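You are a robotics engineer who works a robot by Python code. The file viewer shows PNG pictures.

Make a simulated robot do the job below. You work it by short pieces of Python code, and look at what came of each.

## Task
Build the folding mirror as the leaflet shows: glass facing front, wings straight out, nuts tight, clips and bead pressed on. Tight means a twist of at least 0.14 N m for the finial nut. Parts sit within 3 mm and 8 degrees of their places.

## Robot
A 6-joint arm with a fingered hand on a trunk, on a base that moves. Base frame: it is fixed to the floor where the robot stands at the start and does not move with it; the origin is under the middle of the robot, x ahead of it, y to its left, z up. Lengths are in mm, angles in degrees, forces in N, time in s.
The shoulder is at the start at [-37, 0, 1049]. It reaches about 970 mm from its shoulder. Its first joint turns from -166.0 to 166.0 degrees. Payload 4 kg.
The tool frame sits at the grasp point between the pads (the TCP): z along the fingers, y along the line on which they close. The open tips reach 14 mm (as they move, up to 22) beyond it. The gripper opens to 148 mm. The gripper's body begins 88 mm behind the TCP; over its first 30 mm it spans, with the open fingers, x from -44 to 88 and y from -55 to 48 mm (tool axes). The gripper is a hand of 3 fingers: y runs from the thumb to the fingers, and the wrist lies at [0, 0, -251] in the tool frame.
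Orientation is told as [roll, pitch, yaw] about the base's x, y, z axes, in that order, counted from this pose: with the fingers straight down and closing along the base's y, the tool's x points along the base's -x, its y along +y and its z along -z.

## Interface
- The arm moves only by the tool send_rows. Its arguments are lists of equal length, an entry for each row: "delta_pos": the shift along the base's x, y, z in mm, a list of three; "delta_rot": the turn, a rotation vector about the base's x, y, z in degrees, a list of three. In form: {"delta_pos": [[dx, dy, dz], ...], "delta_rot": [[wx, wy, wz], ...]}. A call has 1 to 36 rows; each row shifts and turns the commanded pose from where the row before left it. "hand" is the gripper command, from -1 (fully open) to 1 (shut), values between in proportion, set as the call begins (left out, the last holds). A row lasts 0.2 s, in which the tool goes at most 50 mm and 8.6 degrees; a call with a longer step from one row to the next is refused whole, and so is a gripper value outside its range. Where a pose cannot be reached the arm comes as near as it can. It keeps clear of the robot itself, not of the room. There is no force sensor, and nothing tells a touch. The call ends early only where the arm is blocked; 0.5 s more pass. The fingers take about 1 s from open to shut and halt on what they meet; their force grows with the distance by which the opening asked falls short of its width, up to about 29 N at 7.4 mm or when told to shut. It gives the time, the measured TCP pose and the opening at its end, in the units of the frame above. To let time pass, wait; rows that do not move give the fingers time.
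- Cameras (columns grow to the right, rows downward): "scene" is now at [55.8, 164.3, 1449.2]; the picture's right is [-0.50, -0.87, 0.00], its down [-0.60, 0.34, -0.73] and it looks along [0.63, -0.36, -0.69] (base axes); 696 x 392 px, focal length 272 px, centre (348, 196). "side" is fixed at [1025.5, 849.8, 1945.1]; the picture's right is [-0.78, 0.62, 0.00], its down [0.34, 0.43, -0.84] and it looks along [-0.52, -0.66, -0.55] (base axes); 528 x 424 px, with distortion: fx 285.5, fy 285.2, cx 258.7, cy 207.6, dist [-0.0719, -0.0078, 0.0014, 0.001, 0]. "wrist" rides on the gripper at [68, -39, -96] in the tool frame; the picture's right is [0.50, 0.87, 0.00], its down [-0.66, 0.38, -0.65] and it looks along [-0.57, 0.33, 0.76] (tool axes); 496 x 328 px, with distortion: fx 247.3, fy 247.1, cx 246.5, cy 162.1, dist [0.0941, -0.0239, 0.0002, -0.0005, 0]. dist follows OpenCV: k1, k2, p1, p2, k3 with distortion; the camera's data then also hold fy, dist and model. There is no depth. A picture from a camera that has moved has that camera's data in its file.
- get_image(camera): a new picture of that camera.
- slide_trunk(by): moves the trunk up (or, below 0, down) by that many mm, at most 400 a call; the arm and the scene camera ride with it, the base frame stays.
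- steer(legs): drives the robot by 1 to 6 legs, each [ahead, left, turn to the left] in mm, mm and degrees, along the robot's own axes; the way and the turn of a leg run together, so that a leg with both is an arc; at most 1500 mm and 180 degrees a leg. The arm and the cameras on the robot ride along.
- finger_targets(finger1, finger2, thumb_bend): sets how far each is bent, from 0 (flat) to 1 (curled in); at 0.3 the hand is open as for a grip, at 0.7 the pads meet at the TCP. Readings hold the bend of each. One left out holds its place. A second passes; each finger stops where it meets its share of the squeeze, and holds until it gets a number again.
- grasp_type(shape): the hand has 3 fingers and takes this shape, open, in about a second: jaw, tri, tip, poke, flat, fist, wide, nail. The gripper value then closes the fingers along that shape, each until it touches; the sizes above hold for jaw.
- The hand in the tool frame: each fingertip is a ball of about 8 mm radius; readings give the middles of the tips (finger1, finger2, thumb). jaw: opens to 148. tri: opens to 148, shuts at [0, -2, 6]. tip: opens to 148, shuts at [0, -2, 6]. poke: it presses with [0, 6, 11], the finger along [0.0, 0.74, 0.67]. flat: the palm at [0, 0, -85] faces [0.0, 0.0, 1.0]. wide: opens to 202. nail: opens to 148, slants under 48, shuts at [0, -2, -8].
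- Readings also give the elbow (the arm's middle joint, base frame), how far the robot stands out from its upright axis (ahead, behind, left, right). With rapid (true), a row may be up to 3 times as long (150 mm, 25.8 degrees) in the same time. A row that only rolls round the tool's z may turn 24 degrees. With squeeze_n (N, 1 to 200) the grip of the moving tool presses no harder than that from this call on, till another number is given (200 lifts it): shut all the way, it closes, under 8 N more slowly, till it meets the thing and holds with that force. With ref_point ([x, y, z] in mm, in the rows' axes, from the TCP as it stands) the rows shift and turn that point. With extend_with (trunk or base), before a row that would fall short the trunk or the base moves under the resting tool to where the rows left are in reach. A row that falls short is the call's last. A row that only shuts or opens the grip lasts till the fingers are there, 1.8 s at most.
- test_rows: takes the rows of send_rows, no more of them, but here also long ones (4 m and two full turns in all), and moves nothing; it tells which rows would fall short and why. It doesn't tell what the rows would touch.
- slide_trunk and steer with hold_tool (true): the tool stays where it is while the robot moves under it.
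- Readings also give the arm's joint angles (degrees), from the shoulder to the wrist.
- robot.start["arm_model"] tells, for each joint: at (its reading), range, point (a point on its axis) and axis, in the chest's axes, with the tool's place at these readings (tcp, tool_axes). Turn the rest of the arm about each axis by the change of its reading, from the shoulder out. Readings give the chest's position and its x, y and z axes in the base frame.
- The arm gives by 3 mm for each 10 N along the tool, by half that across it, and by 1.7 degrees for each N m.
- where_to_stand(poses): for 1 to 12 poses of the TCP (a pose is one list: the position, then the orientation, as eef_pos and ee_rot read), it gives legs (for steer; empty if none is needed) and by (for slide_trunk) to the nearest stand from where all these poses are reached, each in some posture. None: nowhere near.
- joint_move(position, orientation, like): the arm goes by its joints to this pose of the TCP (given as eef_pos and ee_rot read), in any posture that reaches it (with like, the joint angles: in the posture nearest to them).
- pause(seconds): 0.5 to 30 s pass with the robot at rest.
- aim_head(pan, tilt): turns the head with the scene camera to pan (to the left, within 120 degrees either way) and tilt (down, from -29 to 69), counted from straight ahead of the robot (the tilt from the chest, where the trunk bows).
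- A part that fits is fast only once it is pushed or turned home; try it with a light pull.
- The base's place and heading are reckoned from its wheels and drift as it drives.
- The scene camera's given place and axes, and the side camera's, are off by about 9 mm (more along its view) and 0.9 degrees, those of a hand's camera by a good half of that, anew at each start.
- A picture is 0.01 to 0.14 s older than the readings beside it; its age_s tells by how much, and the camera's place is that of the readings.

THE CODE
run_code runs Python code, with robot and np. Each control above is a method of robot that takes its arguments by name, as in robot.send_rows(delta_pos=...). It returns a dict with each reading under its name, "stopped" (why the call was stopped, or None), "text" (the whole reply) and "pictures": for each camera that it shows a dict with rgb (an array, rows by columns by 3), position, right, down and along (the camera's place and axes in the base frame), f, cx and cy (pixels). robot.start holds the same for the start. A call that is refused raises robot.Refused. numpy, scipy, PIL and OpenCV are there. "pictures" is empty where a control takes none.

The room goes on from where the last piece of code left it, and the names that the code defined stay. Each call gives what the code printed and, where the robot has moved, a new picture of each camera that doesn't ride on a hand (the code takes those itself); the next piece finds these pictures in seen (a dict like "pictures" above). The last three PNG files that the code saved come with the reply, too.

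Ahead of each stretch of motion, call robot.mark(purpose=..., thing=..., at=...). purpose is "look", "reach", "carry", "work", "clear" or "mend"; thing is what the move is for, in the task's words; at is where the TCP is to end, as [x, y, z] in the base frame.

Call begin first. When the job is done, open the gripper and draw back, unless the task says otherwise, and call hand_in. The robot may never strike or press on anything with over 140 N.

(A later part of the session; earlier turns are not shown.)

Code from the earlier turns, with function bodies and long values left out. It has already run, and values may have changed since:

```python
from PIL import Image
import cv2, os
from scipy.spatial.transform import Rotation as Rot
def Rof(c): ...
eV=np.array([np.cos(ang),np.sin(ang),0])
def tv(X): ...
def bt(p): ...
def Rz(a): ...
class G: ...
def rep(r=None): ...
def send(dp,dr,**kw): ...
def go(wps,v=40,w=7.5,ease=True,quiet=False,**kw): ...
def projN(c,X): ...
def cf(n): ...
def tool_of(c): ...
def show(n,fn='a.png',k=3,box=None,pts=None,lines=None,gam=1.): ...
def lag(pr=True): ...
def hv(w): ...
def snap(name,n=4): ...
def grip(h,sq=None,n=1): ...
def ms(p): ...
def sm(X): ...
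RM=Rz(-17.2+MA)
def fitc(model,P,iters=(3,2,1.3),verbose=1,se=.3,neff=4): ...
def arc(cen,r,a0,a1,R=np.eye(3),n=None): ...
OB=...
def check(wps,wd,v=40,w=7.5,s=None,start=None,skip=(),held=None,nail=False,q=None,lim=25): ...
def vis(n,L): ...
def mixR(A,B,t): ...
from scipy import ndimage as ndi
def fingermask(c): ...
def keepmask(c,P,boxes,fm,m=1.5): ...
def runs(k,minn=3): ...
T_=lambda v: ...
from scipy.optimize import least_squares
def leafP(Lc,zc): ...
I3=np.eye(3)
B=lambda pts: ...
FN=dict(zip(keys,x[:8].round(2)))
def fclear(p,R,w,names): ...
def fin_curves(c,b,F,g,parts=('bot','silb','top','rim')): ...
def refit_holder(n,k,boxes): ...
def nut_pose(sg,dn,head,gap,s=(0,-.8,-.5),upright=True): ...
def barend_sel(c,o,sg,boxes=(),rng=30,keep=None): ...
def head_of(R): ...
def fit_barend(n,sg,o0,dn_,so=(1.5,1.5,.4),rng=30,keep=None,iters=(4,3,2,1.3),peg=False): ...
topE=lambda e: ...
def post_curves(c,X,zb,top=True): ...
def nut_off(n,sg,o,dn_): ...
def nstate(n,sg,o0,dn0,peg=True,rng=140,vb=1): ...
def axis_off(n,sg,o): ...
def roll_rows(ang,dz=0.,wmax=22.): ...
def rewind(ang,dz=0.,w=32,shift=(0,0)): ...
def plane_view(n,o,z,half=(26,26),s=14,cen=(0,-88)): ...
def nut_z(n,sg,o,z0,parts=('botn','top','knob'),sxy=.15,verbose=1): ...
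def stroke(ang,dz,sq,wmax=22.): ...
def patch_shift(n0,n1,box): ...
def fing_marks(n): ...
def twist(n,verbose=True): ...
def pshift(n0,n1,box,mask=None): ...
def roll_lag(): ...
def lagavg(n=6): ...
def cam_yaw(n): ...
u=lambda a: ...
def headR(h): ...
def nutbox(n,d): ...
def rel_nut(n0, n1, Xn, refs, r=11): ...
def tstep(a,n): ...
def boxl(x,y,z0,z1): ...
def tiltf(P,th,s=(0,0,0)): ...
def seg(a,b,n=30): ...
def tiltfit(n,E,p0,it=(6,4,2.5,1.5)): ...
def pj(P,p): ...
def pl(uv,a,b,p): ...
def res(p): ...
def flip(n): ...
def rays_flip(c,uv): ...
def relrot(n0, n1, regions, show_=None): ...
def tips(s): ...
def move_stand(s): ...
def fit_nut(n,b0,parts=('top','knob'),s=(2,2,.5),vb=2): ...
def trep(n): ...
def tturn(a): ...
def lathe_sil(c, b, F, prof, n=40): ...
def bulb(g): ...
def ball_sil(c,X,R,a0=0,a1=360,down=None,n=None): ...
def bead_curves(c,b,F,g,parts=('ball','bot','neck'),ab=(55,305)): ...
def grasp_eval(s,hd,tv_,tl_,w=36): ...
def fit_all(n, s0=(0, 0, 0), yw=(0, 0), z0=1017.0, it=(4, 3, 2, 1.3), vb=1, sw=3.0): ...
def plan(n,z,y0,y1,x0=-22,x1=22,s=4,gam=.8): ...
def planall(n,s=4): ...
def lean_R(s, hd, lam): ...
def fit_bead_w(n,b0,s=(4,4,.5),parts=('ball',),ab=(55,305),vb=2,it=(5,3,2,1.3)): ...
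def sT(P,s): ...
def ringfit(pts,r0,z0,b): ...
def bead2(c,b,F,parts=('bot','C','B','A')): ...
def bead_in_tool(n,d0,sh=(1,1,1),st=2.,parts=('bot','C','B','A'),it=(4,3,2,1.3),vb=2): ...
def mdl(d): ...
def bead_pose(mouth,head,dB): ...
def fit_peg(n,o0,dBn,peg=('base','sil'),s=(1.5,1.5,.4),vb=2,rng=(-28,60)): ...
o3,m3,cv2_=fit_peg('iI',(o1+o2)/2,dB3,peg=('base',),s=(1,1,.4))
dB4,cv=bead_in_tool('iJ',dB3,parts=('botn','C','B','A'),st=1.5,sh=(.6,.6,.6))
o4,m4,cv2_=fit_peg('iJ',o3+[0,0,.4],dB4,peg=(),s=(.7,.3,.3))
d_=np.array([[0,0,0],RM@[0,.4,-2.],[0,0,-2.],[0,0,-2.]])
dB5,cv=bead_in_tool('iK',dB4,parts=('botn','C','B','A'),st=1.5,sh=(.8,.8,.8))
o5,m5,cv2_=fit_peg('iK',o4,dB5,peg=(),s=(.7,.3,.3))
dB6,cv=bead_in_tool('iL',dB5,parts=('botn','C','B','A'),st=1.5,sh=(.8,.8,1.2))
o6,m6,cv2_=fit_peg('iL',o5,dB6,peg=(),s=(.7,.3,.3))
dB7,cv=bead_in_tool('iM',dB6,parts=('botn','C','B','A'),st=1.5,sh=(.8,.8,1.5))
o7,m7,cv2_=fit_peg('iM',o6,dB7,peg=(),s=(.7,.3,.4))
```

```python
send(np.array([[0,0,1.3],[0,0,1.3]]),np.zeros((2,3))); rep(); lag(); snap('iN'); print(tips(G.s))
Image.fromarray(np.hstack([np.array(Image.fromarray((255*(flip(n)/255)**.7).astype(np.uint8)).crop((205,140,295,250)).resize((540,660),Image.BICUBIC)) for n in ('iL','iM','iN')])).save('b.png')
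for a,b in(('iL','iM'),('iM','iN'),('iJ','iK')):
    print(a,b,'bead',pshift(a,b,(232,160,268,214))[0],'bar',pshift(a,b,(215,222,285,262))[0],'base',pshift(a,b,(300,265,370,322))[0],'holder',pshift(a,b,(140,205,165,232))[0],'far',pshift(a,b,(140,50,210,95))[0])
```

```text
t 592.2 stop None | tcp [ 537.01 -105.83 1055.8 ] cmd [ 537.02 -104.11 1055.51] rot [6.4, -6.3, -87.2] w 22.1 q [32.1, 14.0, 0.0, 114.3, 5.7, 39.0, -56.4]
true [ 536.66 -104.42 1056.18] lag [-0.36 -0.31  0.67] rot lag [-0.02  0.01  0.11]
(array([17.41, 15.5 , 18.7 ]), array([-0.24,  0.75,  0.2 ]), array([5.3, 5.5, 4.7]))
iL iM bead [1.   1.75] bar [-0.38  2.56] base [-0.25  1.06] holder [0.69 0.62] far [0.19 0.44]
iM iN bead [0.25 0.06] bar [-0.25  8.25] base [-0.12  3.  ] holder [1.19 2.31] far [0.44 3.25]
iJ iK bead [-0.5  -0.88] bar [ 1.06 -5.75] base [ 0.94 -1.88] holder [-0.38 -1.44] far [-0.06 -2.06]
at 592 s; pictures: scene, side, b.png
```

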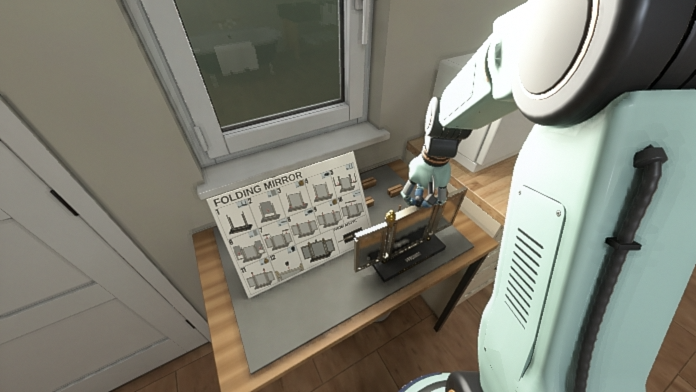

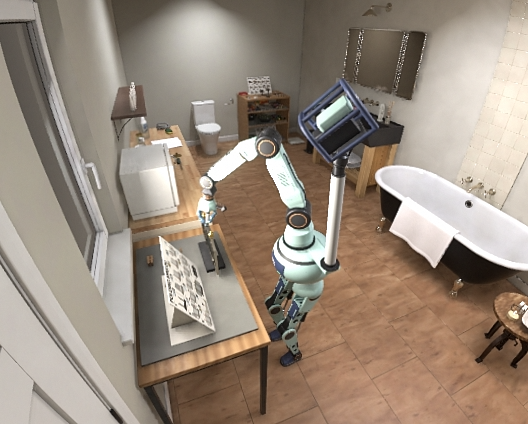

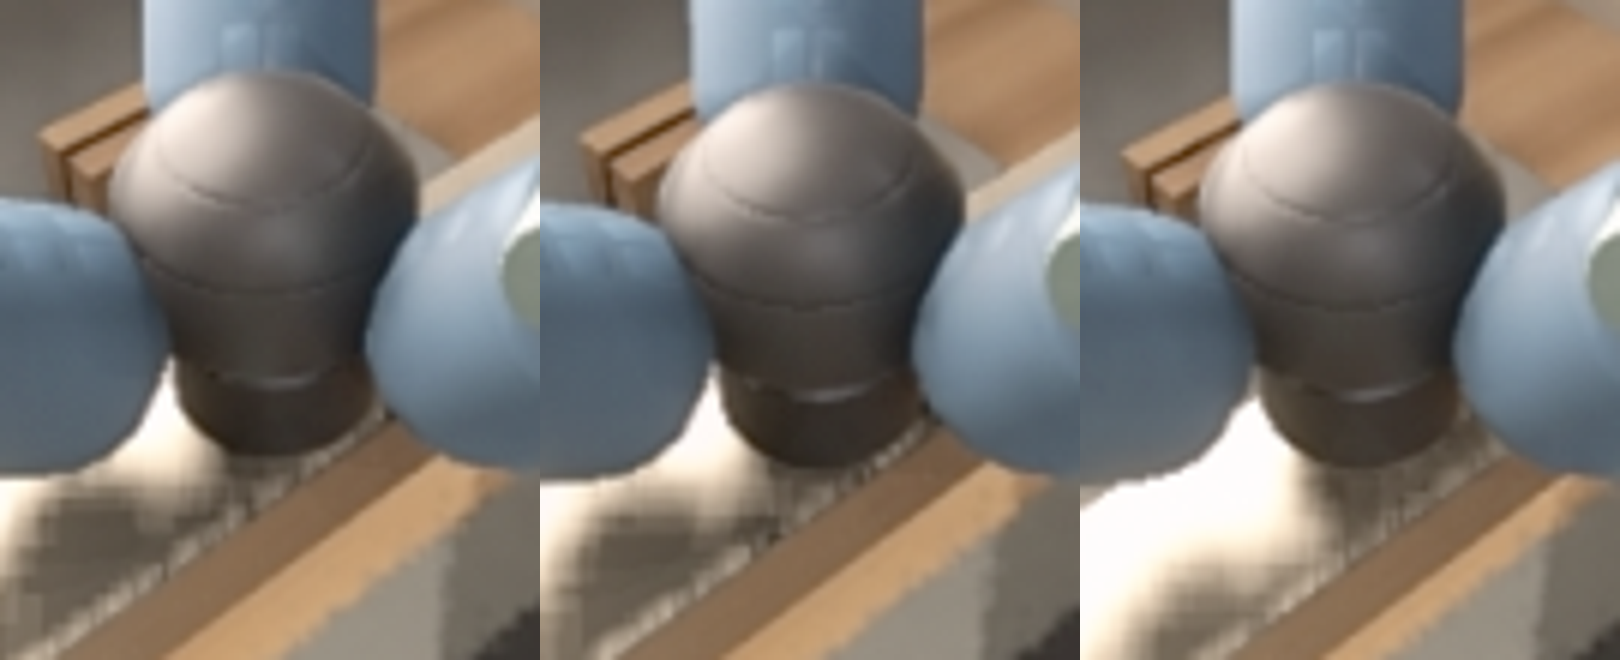

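```python
def relpose(n0,n1,regs,it=2):
    c0,c1=cf(n0),cf(n1)
    def L(n,s): 
        a=np.log(np.asarray(G.pics[n]['rgb'],np.float32).mean(2)+12); return (cv2.GaussianBlur(a,(0,0),s)-cv2.GaussianBlur(a,(0,0),7))
    X=[];UV=[]
    for (x0,y0,x1,y1),(p,nn) in regs:
        yy,xx=np.mgrid[y0:y1,x0:x1]; uv=np.c_[xx.ravel(),yy.ravel()]; d=rays_flip(c0,uv); X.append(c0['position']+d*(((p-c0['position'])@nn)/(d@nn))[:,None]); UV.append(uv)
    X=np.vstack(X); UV=np.vstack(UV); pT,RT=tool_of(n0); x=np.r_[0,0,0,tool_of(n1)[0]-pT]
    for s in(2,.8):
        A,B=L(n0,s),L(n1,s); a=A[327-UV[:,1],495-UV[:,0]]
        def res(p):
            Q=Rot.from_rotvec(np.radians(p[:3])).as_matrix(); c=dict(c0); c['right'],c['down'],c['along']=Rof(c0)@Q.T; c['position']=pT+p[3:]+Q@(c0['position']-pT)
            u=projN(c,X); return (ndi.map_coordinates(B,[u[:,1],u[:,0]],order=1,mode='nearest')-a)/.02
        S=least_squares(res,x+1e-3,loss='soft_l1',x_scale=[.1]*3+[1]*3); x=S.x
    sd=4*np.sqrt(np.diag(np.linalg.inv(S.jac.T@S.jac))); print(n0,n1,'shift',tv(x[3:]).round(2),'+-',sd[3:].round(2),'rot',tv(x[:3]).round(2),'| read',tv(tool_of(n1)[0]-pT).round(1),'rms %.3f'%(np.std(S.fun)*.02)); return x
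ez=np.array([0,0,1.]); lo=leafP(0,815); ln=np.cross(leafP(1,815)-lo,leafP(0,816)-lo); ln/=np.linalg.norm(ln)
regs=[((8,225,95,300),(lo,ln)),((400,225,490,320),(ez*812,ez)),((275,100,370,128),(ez*880,ez)),((140,20,210,95),(bt((990,0,0)),eV)),((140,200,168,232),(ez*828,ez)),((325,275,372,322),(ez*830,ez))]
for a,b in(('iJ','iK'),('iK','iL'),('iK','iM'),('iK','iN')): relpose(a,b,regs)
dB8,cv=bead_in_tool('iN',dB7,parts=('botn','C','B','A'),st=1.5,sh=(.8,.8,1.5))
o8,m8,cv2_=fit_peg('iN',o5,dB8,peg=(),s=(.7,.3,.4))
show('iN','a.png',2,gam=.8)
```

```text
iJ iK shift [-0.51 -0.26 -3.79] +- [0.13 0.1  0.06] rot [ 0.14 -0.05  0.09] | read [-0.3  0.4 -4.2] rms 0.083
iK iL shift [-0.85 -0.91 -0.75] +- [0.12 0.09 0.06] rot [ 0.1  -0.18  0.09] | read [ 0.7  0.2 -1.3] rms 0.036
iK iM shift [1.32 0.67 1.46] +- [0.14 0.11 0.07] rot [-0.18  0.14 -0.09] | read [1.2 0.  1.8] rms 0.056
iK iN shift [ 1.   -0.29  5.78] +- [0.13 0.1  0.06] rot [-0.11 -0.12 -0.03] | read [ 1.4 -0.8  5.7] rms 0.105
cost 35.1 p [-0.08 -0.85  5.02]+-[0.22 0.13 0.34] | t [-1.74 -1.48]+-[0.67 0.71]
  bot:0.06/0.12(n11,S28); C:-0.26/0.31(n7,S20); B:0.10/0.39(n8,S109); B:0.20/0.33(n8,S53); A:-0.79/1.14(n7,S29)
iN bead axis lean (V,L) deg [-0.9  0.7] mouth [ 536.88 -105.35 1033.14]
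cost 9.5 o [ 482.03 -257.3  1027.07]+-[0.32 0.3  0.35] | yaw -0.02+-0.13 | bx 0.1+-0.24
  barb:0.30/0.30(n25,S137); barf:0.03/0.12(n6,S24); barf:-0.25/0.25(n32,S118)
peg [   1.14    0.58 1027.07] mouth - peg base [ 0.34 -2.09  6.08]
at 592 s; pictures: a.png
```

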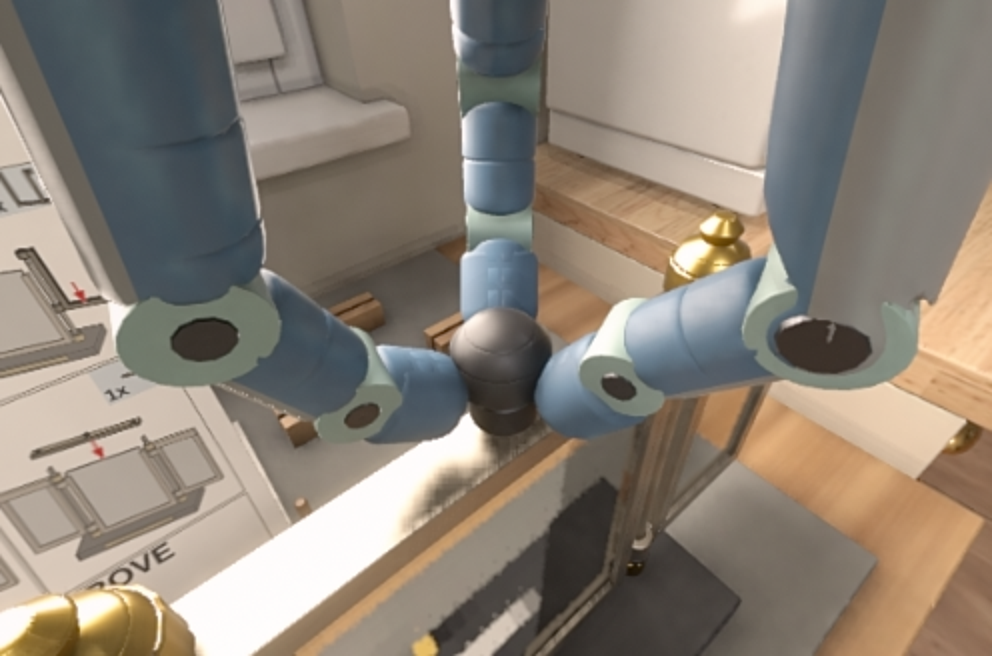

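```python
robot.mark(purpose='work',thing='bead',at=[float(x) for x in ms([0,0,1051.])])
go([(G.p+RM@[-.4,.5,10.],None)],v=6); lag(); snap('iO')
dB9,cv=bead_in_tool('iO',dB7,parts=('botn','C','B','A'),st=1.5,sh=(.6,.6,.6))
o9,m9,cv2_=fit_peg('iO',o3+[0,0,.3],dB9,peg=('base',),s=(1,1,.3))
show('iO','a.png',10,box=(205,175,295,255),gam=.7,lines=cv+cv2_+[arc(np.r_[m9[:2],o9[2]],3.3,0,360)])
```

```text
t 592.9 stop None | tcp [ 535.07 -101.93 1064.1 ] cmd [ 536.62 -103.61 1065.51] rot [6.3, -6.3, -87.4] w 22.1 q [32.2, 13.0, 0.0, 113.9, 5.5, 40.4, -56.2]
true [ 535.71 -102.58 1064.41] lag [-0.91  1.02 -1.1 ] rot lag [-0.01  0.04 -0.05]
cost 30.4 p [-0.61 -0.68  5.03]+-[0.2  0.15 0.29] | t [-0.14 -0.51]+-[0.7  0.71]
  bot:0.00/0.09(n11,S127); C:-0.80/0.89(n8,S14); B:0.15/0.22(n7,S121); B:0.72/0.81(n8,S53); A:-0.16/0.16(n7,S30)
iO bead axis lean (V,L) deg [ 0.6 -0.5] mouth [ 535.81 -103.56 1041.43]
cost 12.6 o [ 481.   -257.02 1027.41]+-[0.17 0.21 0.29] | yaw -0.17+-0.19 | bx 0.21+-0.15
  barb:0.25/0.25(n30,S139); barf:-0.63/0.63(n41,S128); pegbase:-0.05/0.05(n11,S45)
peg [   0.07    0.54 1027.41] mouth - peg base [ 0.32 -0.27 14.02]
at 593 s; pictures: scene, side, a.png
```

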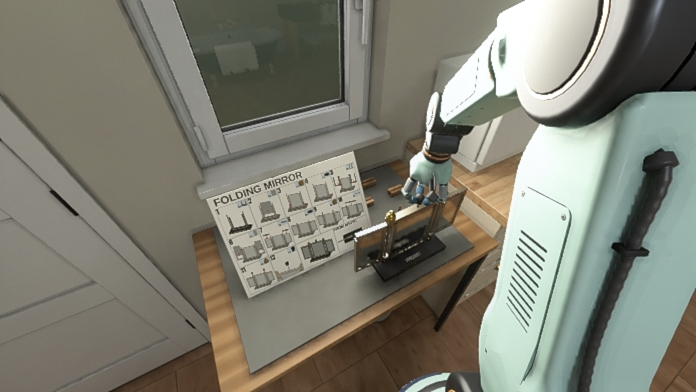

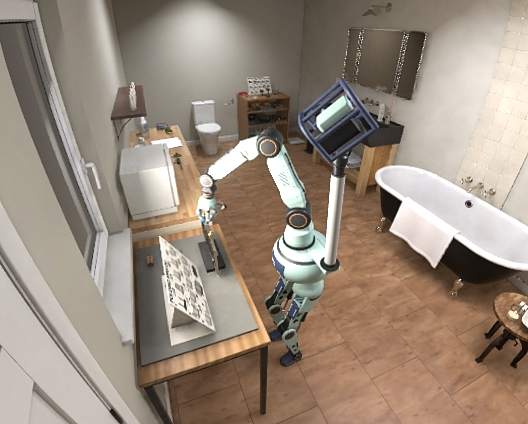

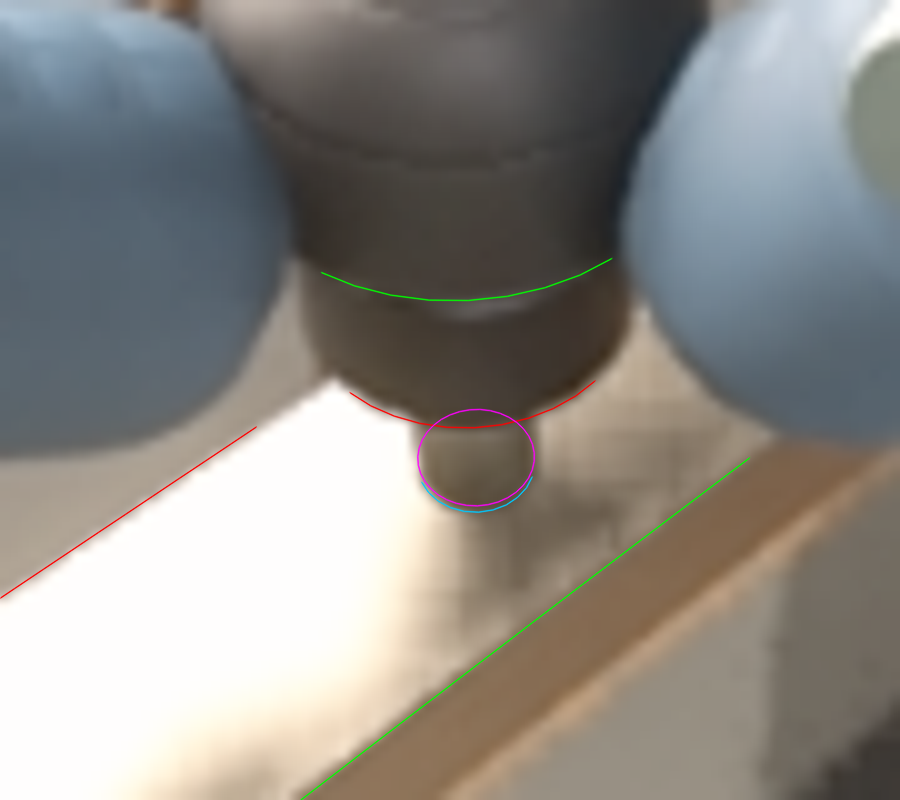

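```python
d_=np.array([T_((.1,-.3,-3.5)),[0,0,-3.],[0,0,-2.5],[0,0,-2.]]); send(d_,np.zeros((4,3))); rep(); e=lag(); snap('iP')
dBp,cv=bead_in_tool('iP',dB9,parts=('botn','C','B','A'),st=1.5,sh=(.6,.6,.8),vb=1)
op,mp,cv2_=fit_peg('iP',o9,dBp,peg=(),s=(.7,.3,.3),vb=1)
if e[2]<1.6 and (mp-op)[2]<6:
    send(np.array([[0,0,-3.],[0,0,-3.],[0,0,-2.5],[0,0,-2.],[0,0,-1.5],[0,0,0]]),np.zeros((6,3))); rep(); lag(); snap('iQ'); print(tips(G.s))
    dBq,cv=bead_in_tool('iQ',dB6,parts=('botn','C','B','A'),st=1.5,sh=(.8,.8,1.2),vb=1)
    oq,mq,cv2_=fit_peg('iQ',o6,dBq,peg=(),s=(.7,.3,.3),vb=1)
    show('iQ','a.png',6,box=(175,130,325,270),gam=.7,lines=cv+cv2_)
```

```text
t 594.0 stop None | tcp [ 535.99 -103.53 1054.8 ] cmd [ 536.72 -103.91 1054.51] rot [6.3, -6.2, -87.4] w 22.1 q [32.2, 14.0, 0.0, 114.5, 5.7, 39.0, -56.4]
true [ 535.7  -103.22 1055.05] lag [-1.02  0.69  0.54] rot lag [ 0.08  0.14 -0.04]
cost 28.9 p [-0.72 -0.63  5.19]+-[0.2  0.15 0.3 ] | t [0.49 0.11]+-[0.66 0.71]
iP bead axis lean (V,L) deg [ 0.9 -1. ] mouth [ 535.8  -104.12 1031.93]
cost 8.0 o [ 481.56 -257.05 1027.25]+-[0.31 0.3  0.27] | yaw -0.13+-0.14 | bx 0.08+-0.24
peg [   0.62    0.68 1027.25] mouth - peg base [-0.23 -0.97  4.68]
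t 595.3 stop None | tcp [ 534.68 -104.04 1049.  ] cmd [ 536.72 -103.91 1042.51] rot [6.5, -6.6, -87.3] w 22.8 q [32.2, 14.6, 0.0, 114.9, 5.9, 37.7, -56.6]
true [ 535.24 -103.96 1049.5 ] lag [-1.48 -0.06  6.99] rot lag [-0.2  -0.2   0.06]
(array([16.6 , 15.22, 17.6 ]), array([ 0.35,  0.24, -0.5 ]), array([5.4, 5.9, 3.8]))
cost 33.1 p [-0.37 -0.08  3.46]+-[0.24 0.15 0.33] | t [0.51 0.18]+-[0.76 0.75]
iQ bead axis lean (V,L) deg [ 0.5 -0.2] mouth [ 535.65 -104.52 1028.12]
cost 3.5 o [ 481.92 -257.3  1027.02]+-[0.33 0.3  0.27] | yaw 0.17+-0.21 | bx -0.01+-0.24
peg [   1.03    0.56 1027.02] mouth - peg base [-0.79 -1.24  1.1 ]
at 595 s; pictures: scene, side, a.png
```

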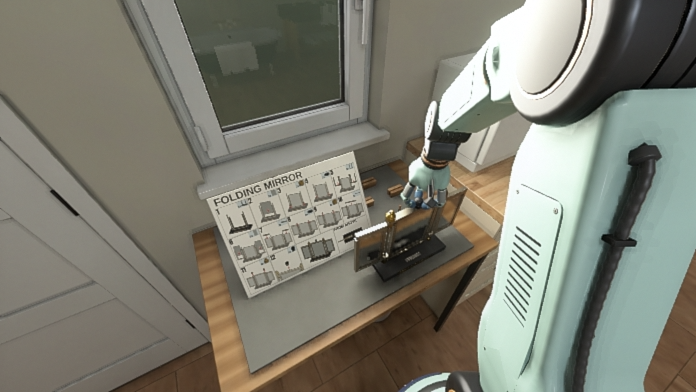

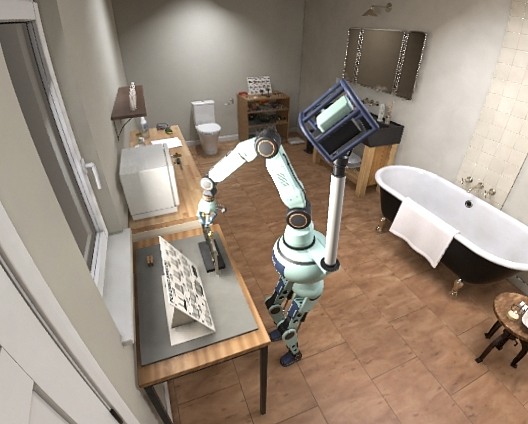

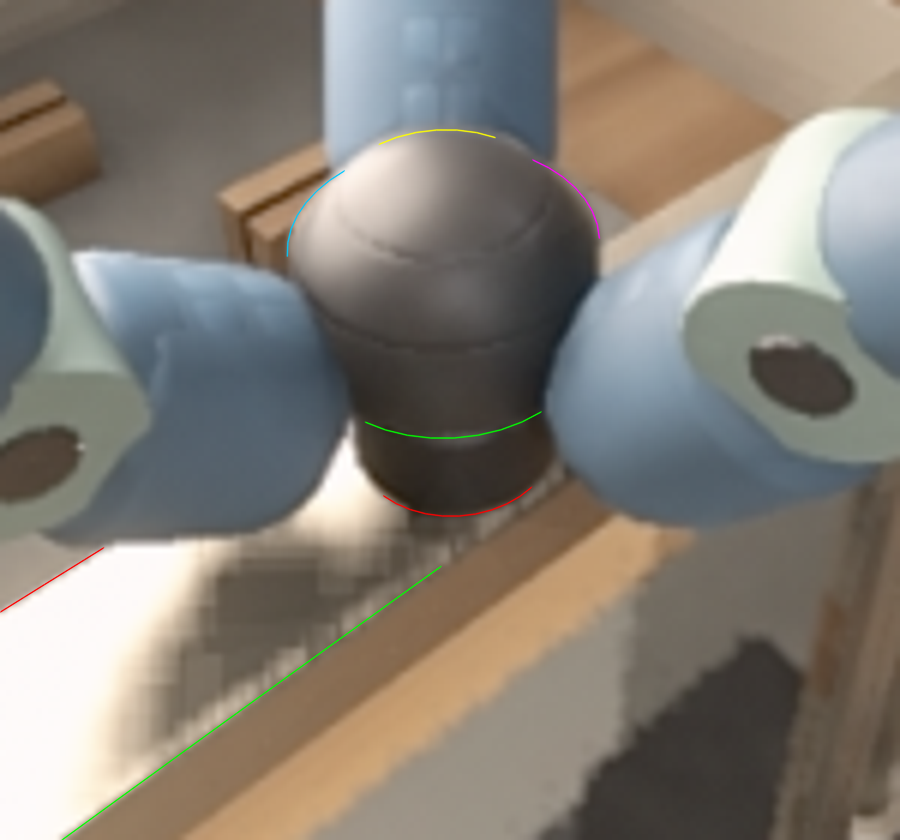

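```python
send(np.array([[0,0,2.5],[0,0,2.6],[0,0,2.2]]),np.zeros((3,3))); lag(); snap('iR0')
grip(1,1.2,n=3); lag(); snap('iR'); print(tips(G.s))
for a,b in(('iQ','iR0'),('iR0','iR')): print(a,b,'bead',pshift(a,b,(236,158,264,196))[0],'f1',pshift(a,b,(165,195,205,220))[0],'th',pshift(a,b,(290,180,320,205))[0])
Image.fromarray(np.hstack([np.array(Image.fromarray((255*(flip(n)/255)**.7).astype(np.uint8)).crop((205,140,295,250)).resize((540,660),Image.BICUBIC)) for n in ('iQ','iR0','iR')])).save('b.png')
```

```text
true [ 535.18 -103.54 1050.13] lag [-1.54  0.37  0.32] rot lag [ 0.04  0.04 -0.04]
t 597.3 stop None | tcp [ 535.78 -104.23 1050.  ] cmd [ 536.72 -103.91 1049.81] rot [6.3, -6.3, -87.2] w 23.3 q [32.2, 14.3, 0.0, 114.9, 5.8, 38.1, -56.6]
[[16.1, 8.9, 4.9], [-15.1, 8.3, 5.3], [0.1, -19.2, 4.8]] [0.64, 0.65, 0.63]
true [ 535.37 -103.44 1050.39] lag [-1.35  0.47  0.58] rot lag [0.02 0.04 0.07]
(array([18.39, 17.23, 19.2 ]), array([-0.34,  0.36,  0.1 ]), array([4.9, 5.3, 4.8]))
iQ iR0 bead [0.  1.5] f1 [ 0.25 -0.06] th [0.12 0.19]
iR0 iR bead [0.31 0.44] f1 [-2.31  1.  ] th [2.75 2.  ]
at 597 s; pictures: scene, side, b.png
```

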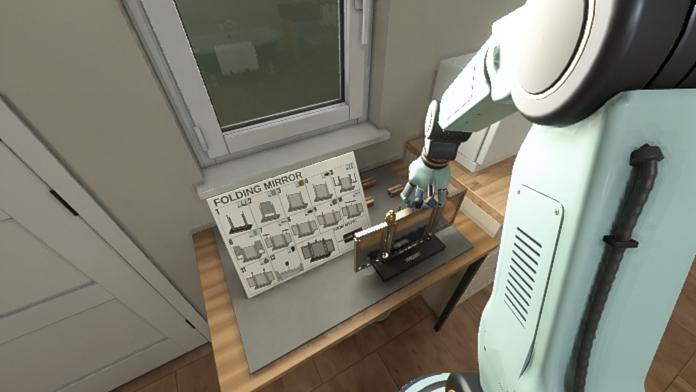

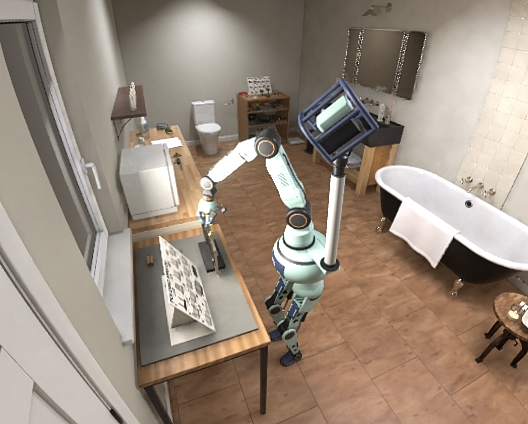

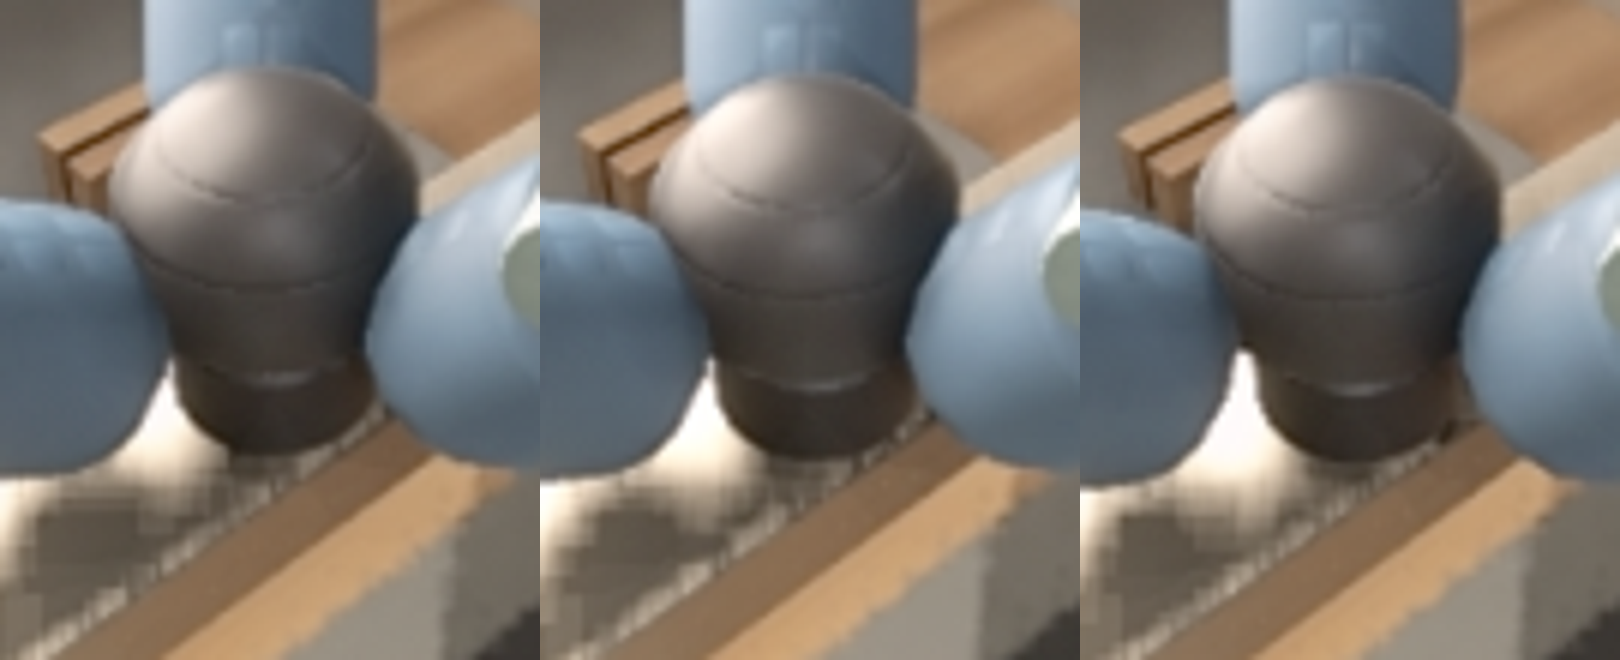

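```python
send(np.array([[0,0,1.4]]*3),np.zeros((3,3))); rep(); lag(); snap('iS'); print(tips(G.s))
for a,b in(('iR','iS'),): print(a,b,'bead',pshift(a,b,(236,158,264,196))[0],'bar',pshift(a,b,(190,265,230,300))[0],'f1',pshift(a,b,(165,195,205,220))[0],'th',pshift(a,b,(290,180,320,205))[0])
relpose('iR','iS',regs)
dBs,cv=bead_in_tool('iS',dict(p=dB7['p']+[0,0,2.5],F=dB7['F']),parts=('botn','B','A'),st=1.,sh=(.8,.8,1.5),vb=1)
os_,ms_,cv2_=fit_peg('iS',o6,dBs,peg=(),s=(.7,.3,.3),vb=1); v=(ms_-os_)@RM; print('u',v[0]+.56*v[2])
Image.fromarray(np.hstack([np.array(Image.fromarray((255*(flip(n)/255)**.7).astype(np.uint8)).crop((205,140,295,250)).resize((540,660),Image.BICUBIC)) for n in ('iR','iS','iP')])).save('b.png')
```

```text
t 598.2 stop None | tcp [ 535.33 -104.47 1053.1 ] cmd [ 536.72 -103.91 1054.01] rot [6.3, -6.3, -87.2] w 22.5 q [32.2, 14.1, 0.0, 114.6, 5.8, 38.6, -56.5]
true [ 536.05 -104.37 1052.99] lag [-0.68 -0.46 -1.03] rot lag [0.03 0.05 0.1 ]
(array([19.4, 17.9, 20.2]), array([-0.81, -0.4 , -0.6 ]), array([5.9, 5.9, 6. ]))
iR iS bead [-0.06  2.44] bar [-3.5   4.38] f1 [-0.31  0.81] th [0.19 0.69]
iR iS shift [0.83 0.46 2.71] +- [0.13 0.1  0.06] rot [-0.13  0.1  -0.08] | read [ 0.7 -0.9  2.6] rms 0.075
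cost 20.7 p [-0.49 -0.31  6.15]+-[0.29 0.2  0.38] | t [0.61 0.56]+-[0.78 0.73]
iS bead axis lean (V,L) deg [ 1.8 -0.9] mouth [ 536.21 -105.04 1028.94]
cost 4.3 o [ 482.95 -257.36 1027.21]+-[0.33 0.3  0.27] | yaw -0.07+-0.21 | bx 0.13+-0.24
peg [   2.03    0.81 1027.21] mouth - peg base [-1.22 -2.01  1.73]
u -0.25540002263116435
at 598 s; pictures: scene, side, b.png
```

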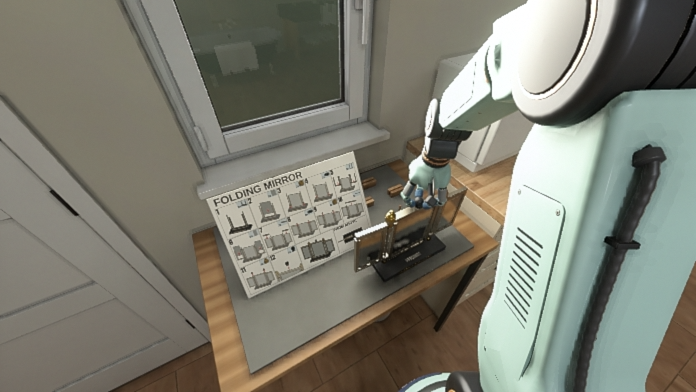

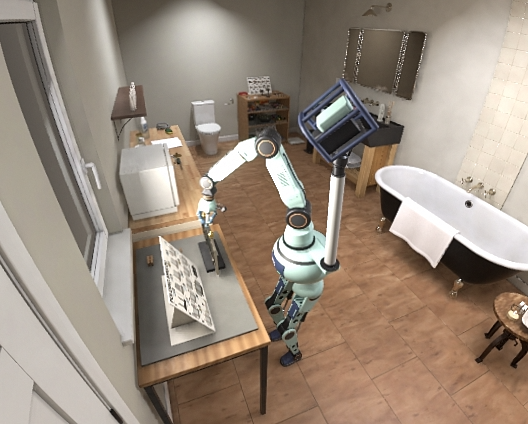

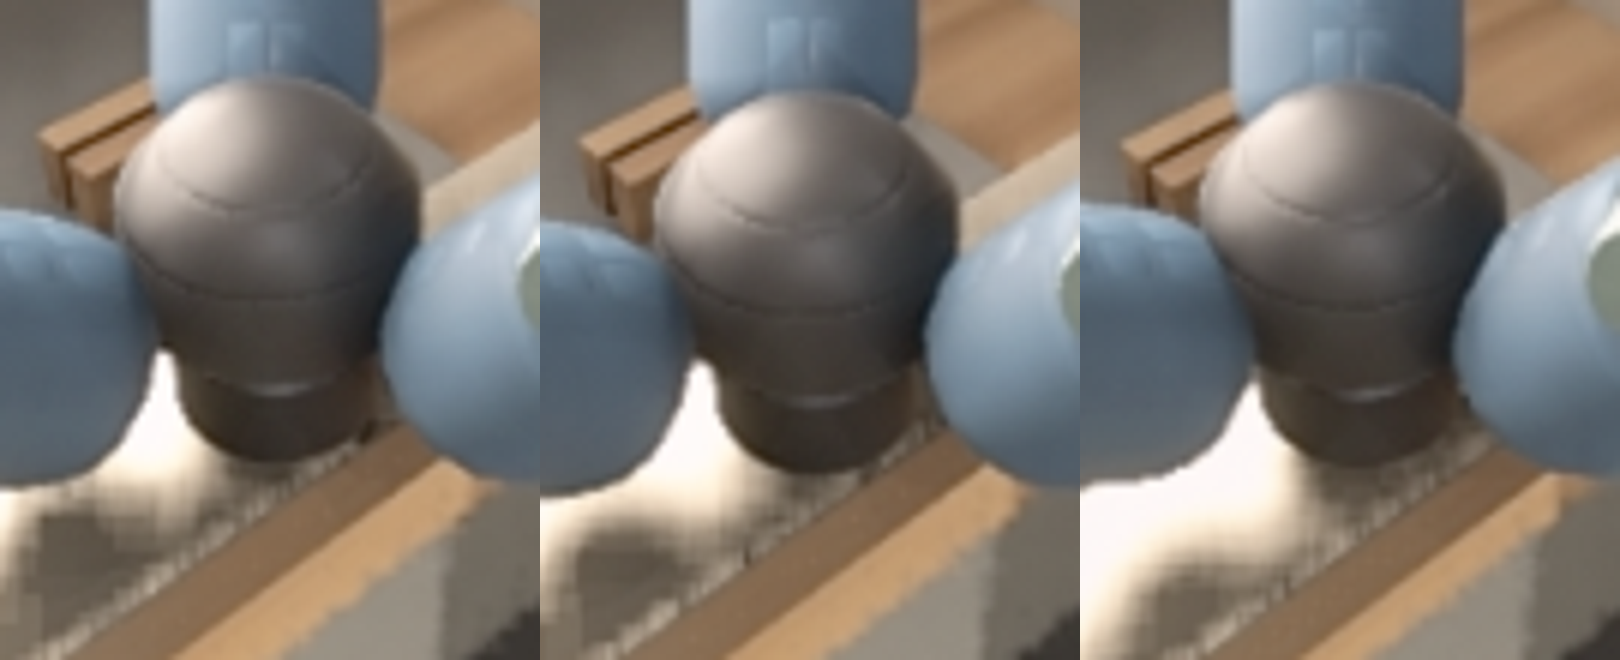

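```python
OB['bead']=('bead',ms([0,0,1043.]),RM.copy(),np.array([12,12,15.]))
RW=headR(-115); pW=ms([-6,170,1046.])
wps=[(G.p+[0,0,30],None,12),(ms([0,55,1096]),mixR(G.R,RW,.4)),(ms([-4,135,1088]),mixR(G.R,RW,.85)),(pW,RW,20)]
check(wps,54,lim=30)
robot.mark(purpose='clear',thing='bead',at=[float(x) for x in G.p+[0,0,30]])
grip(hv(54),10); snap('jA')
robot.mark(purpose='mend',thing='left wing',at=[float(x) for x in ms([-18,170,1015.])])
go(wps,v=35); lag(); snap('jB')
Ls=boxl(50.75,118.6,835.3,835.3)[:1]+boxl(6,187,1017,1017)[:1]+boxl(10,99,1028.1,1028.1)[:1]
show('jB','a.png',2,gam=.9,lines=vis('jB',Ls))
show('jA','b.png',6,box=(175,130,325,270),gam=.7)
```

```text
nutL:7.4 finger@[532.0, 43.0, 1073.0]; bead:9.0 finger@[537.0, -104.0, 1054.0]; bar:9.6 finger@[537.0, -104.0, 1054.0]; wL:17.3 finger@[531.0, 66.0, 1046.0]; mirror:19.5 finger@[537.0, -104.0, 1054.0]; peg:19.9 finger@[537.0, -104.0, 1054.0]; post1:26.0 finger@[532.0, 43.0, 1073.0]
   q end [ 10.  11.   0. 120.   1.  45.  43.]
t 599.3 stop None | tcp [ 535.21 -104.4  1053.6 ] cmd [ 536.72 -103.91 1054.01] rot [6.3, -6.3, -87.2] w 52.8 q [32.2, 14.1, 0.0, 114.6, 5.7, 38.7, -56.5]
[[30.3, 16.7, 5.6], [-30.8, 17.0, 6.1], [0.2, -34.5, 5.8]] [0.55, 0.56, 0.56]
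t 602.9 stop None | tcp [ 528.54   67.62 1045.9 ] cmd [ 530.61   66.21 1046.  ] rot [0.0, -0.4, -162.1] w 53.3 q [10.2, 10.5, 0.0, 120.1, 1.0, 45.2, 43.9]
true [ 528.84   67.69 1045.25] lag [-1.77  1.49 -0.75] rot lag [-0.12  0.28 -0.12]
at 603 s; pictures: scene, side, a.png, b.png
```

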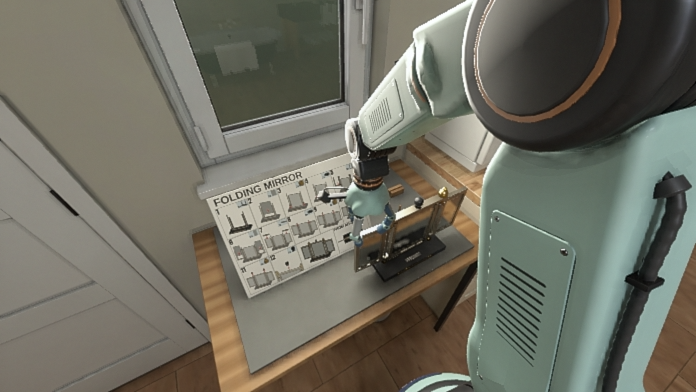

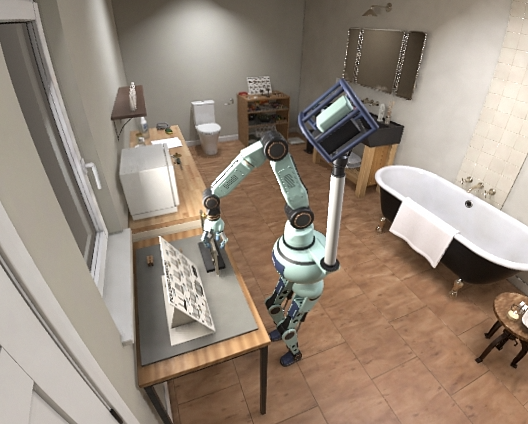

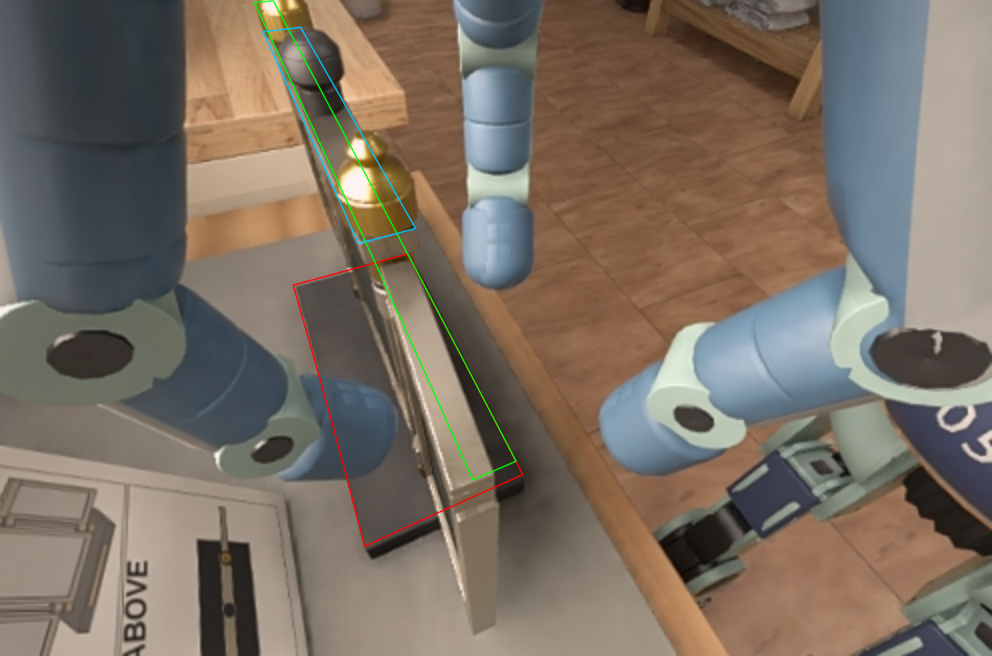

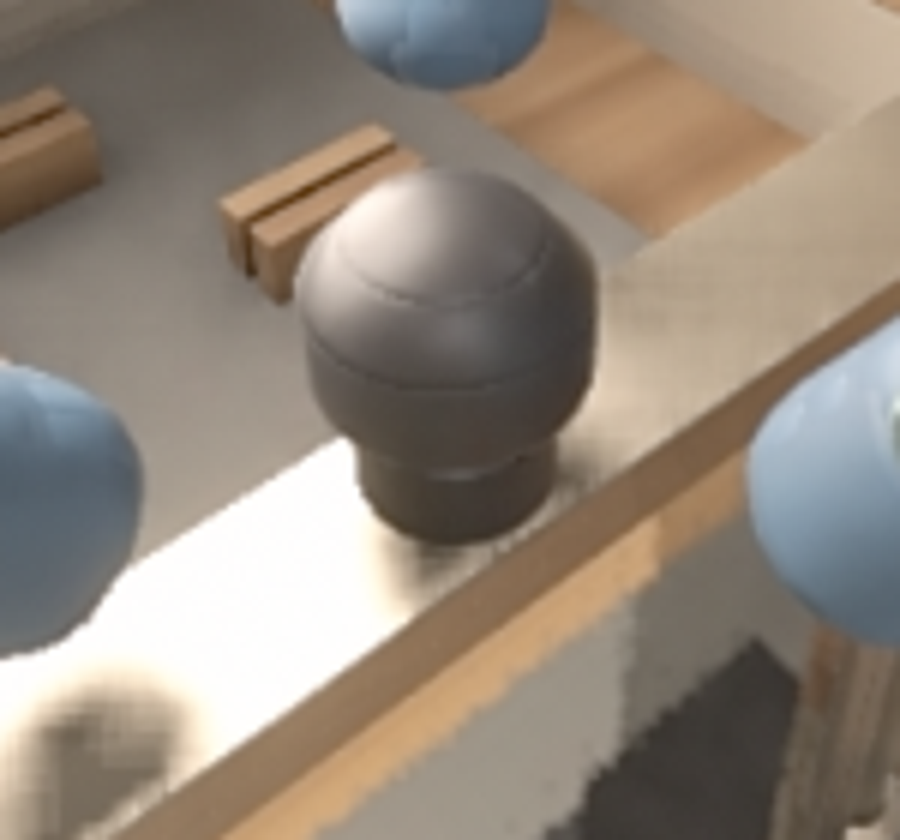

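```python
def fit_left(n,w0,s0=(0,0,0),vb=2,it=(3,2,1.3),x0=0.):
    c=cf(n); fm=fingermask(c)
    def Tf(P,d,wing):
        P=np.asarray(P,float)
        if wing: P=(P-[0,88,0])@Rz(d['w']).T+[d['h'][0],88+d['h'][1],d['h'][2]]
        return ms(P@Rz(d['s'][2]).T+[d['s'][0],d['s'][1],0])
    Ed=[('clipf',seg((-5.87,104,1017),(-5.87,183,1017),40),1),('clipb',seg((5.87,104,1017),(5.87,183,1017),40),1),('end',seg((-4.8,186.5,1017),(4.8,186.5,1017),7),1),
        ('stf',seg((-5.85,187.5,990),(-5.85,187.5,856),25),1),('stb',seg((5.85,187.5,990),(5.85,187.5,856),25),1),
        ('baseb',seg((50.75,-112,835.3),(50.75,115,835.3),50),0),('basef',seg((-50.75,-60,835.3),(-50.75,115,835.3),40),0),('basee',seg((48,118.6,812.3),(15,118.6,812.3),12),0),
        ('barf',seg((-10,12,1028.1),(-10,45,1028.1),14),0),('barb',seg((10,-10,1028.1),(10,60,1028.1),24),0)]
    d0=dict(w=w0,h=np.array([x0,0,0]),s=np.array(s0,float)); sel=[]
    for t,P,wg in Ed:
        k=keepmask(c,Tf(P,d0,wg),[],fm,1.); sel+=[(t,P[r],wg) for r in runs(k)]
    def mdl(d): return [(c,Tf(P,d,wg),t) for t,P,wg in sel]+fin_curves(c,Tf([[0,88,1028.3]],d,0)[0],I3,FN,('silb',)),np.zeros(1)
    d,cv=fitc(mdl,dict(w=(w0,2.),h=(d0['h'],np.array([.5,.7,.5])),s=(d0['s'],np.array([1.5,1.5,.5]))),iters=it,verbose=vb)
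    print('end of wing, x in the stand frame as seen: %.2f'%sm(Tf([[0,186.5,1017]],d,1))[0,0]); return d,[x[1] for x in cv]
dw,cv=fit_left('jB',-3.8)
show('jB','a.png',3,box=(100,0,330,328),gam=.9,lines=cv)
Image.fromarray(np.vstack([planall(n) for n in ('iA','iB','jB')])).save('b.png')
```

```text
cost 62.5 w -4.19+-0.17 | h [-0.03  0.7   0.06]+-[0.21 0.27 0.45] | s [-1.2   0.69 -0.08]+-[0.1  0.19 0.08]
  clipf:0.08/0.14(n40,S117); clipb:-0.08/0.13(n35,S118); end:-0.05/0.13(n7,S65); stf:0.65/0.65(n25,S17); stb:-0.89/0.98(n22,S42); baseb:-0.18/0.18(n21,S50); baseb:-1.09/1.09(n9,S48); basef:0.17/0.19(n37,S24); basee:0.03/0.09(n12,S85); barf:-0.19/0.19(n6,S56); barb:0.34/0.36(n18,S65); silb:-0.24/0.24(n3,S27); silb:0.05/0.18(n7,S68)
end of wing, x in the stand frame as seen: 6.21
at 603 s; pictures: a.png, b.png
```

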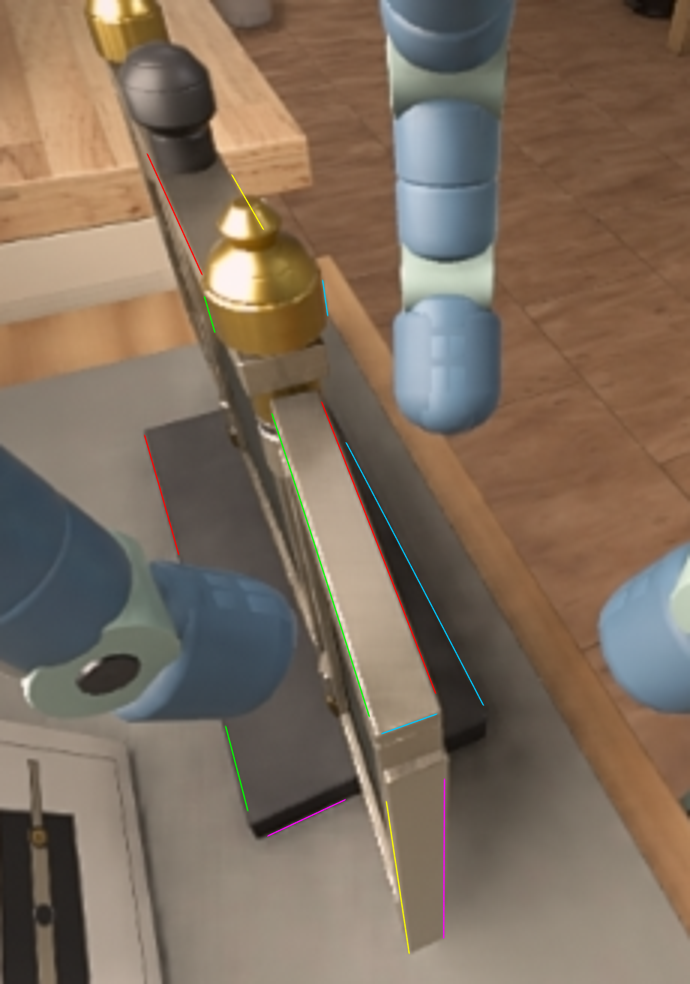

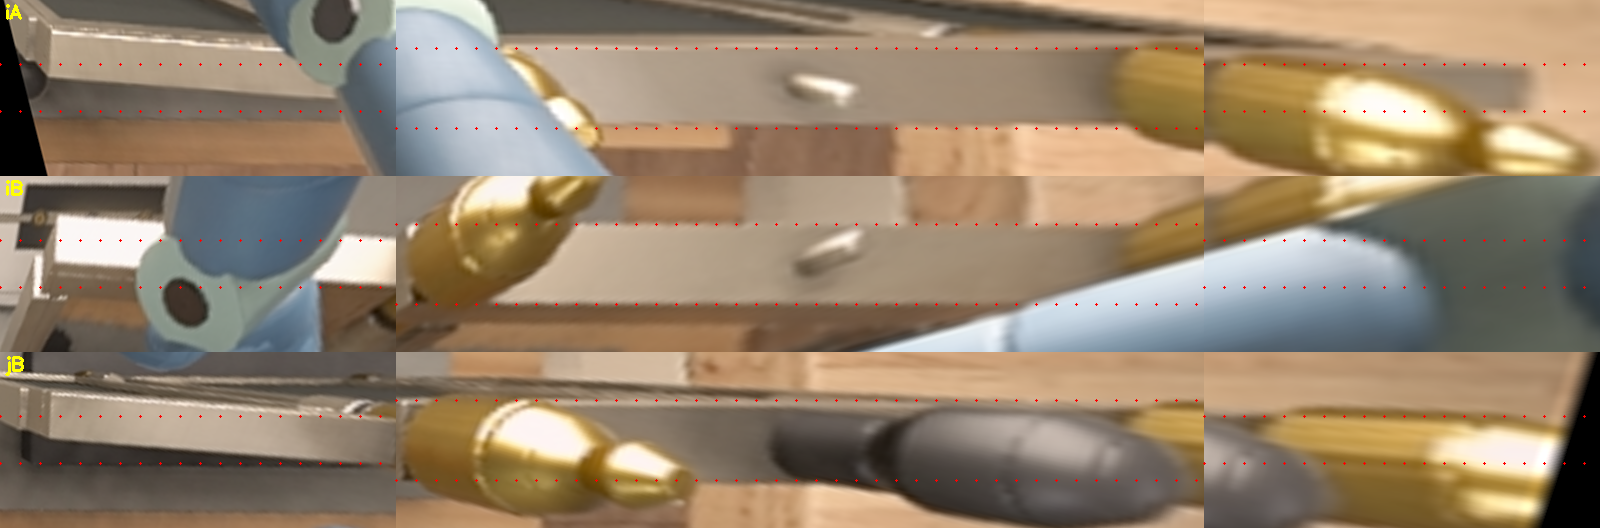

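```python
p1=G.p+RM@[-3.5,0,-24]; p2=G.p+RM@[-6.5,0,-30]; p3=G.p+RM@[-13.2,0,-30]
go([(p1,None,10),(p2,None,5),(p3,None,2.3)],v=10); lag(); snap('jC')
dw,cv=fit_left('jC',-.8,s0=(-.6,.3,0),it=(5,3,2,1.3))
pT,RT=tool_of('jC'); print([sm(pT+RT@np.array(t)).round(1) for t in G.s['fingertips']])
show('jC','a.png',3,box=(100,0,330,328),gam=.9,lines=cv)
```

```text
t 604.9 stop None | tcp [ 514.94   67.6  1015.6 ] cmd [ 517.41   66.3  1016.  ] rot [0.0, -0.3, -162.0] w 53.4 q [10.5, 12.2, 0.0, 124.2, 1.2, 39.3, 43.2]
true [ 515.3    67.36 1015.9 ] lag [-2.11  1.06 -0.1 ] rot lag [-0.06  0.23 -0.  ]
cost 59.8 w -0.82+-0.14 | h [-0.36  0.68  0.08]+-[0.17 0.28 0.4 ] | s [-1.89  0.34 -0.22]+-[0.09 0.17 0.07]
  clipf:0.02/0.17(n39,S110); clipb:-0.05/0.21(n33,S125); end:0.02/0.12(n7,S68); stf:0.46/0.46(n25,S16); stb:0.04/0.33(n24,S53); baseb:-0.21/0.21(n22,S51); baseb:-0.85/0.85(n7,S55); basef:0.45/0.45(n40,S25); basee:-0.02/0.06(n12,S86); barf:0.39/0.39(n9,S10); barb:-0.10/0.20(n21,S86); silb:-0.23/0.23(n7,S93); silb:0.28/0.28(n7,S140)
end of wing, x in the stand frame as seen: -0.13
[array([  13. ,  175.1, 1010.2]), array([ -36.5,  139.3, 1009.9]), array([ -41.3,  199.2, 1010.2])]
at 605 s; pictures: scene, side, a.png
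```

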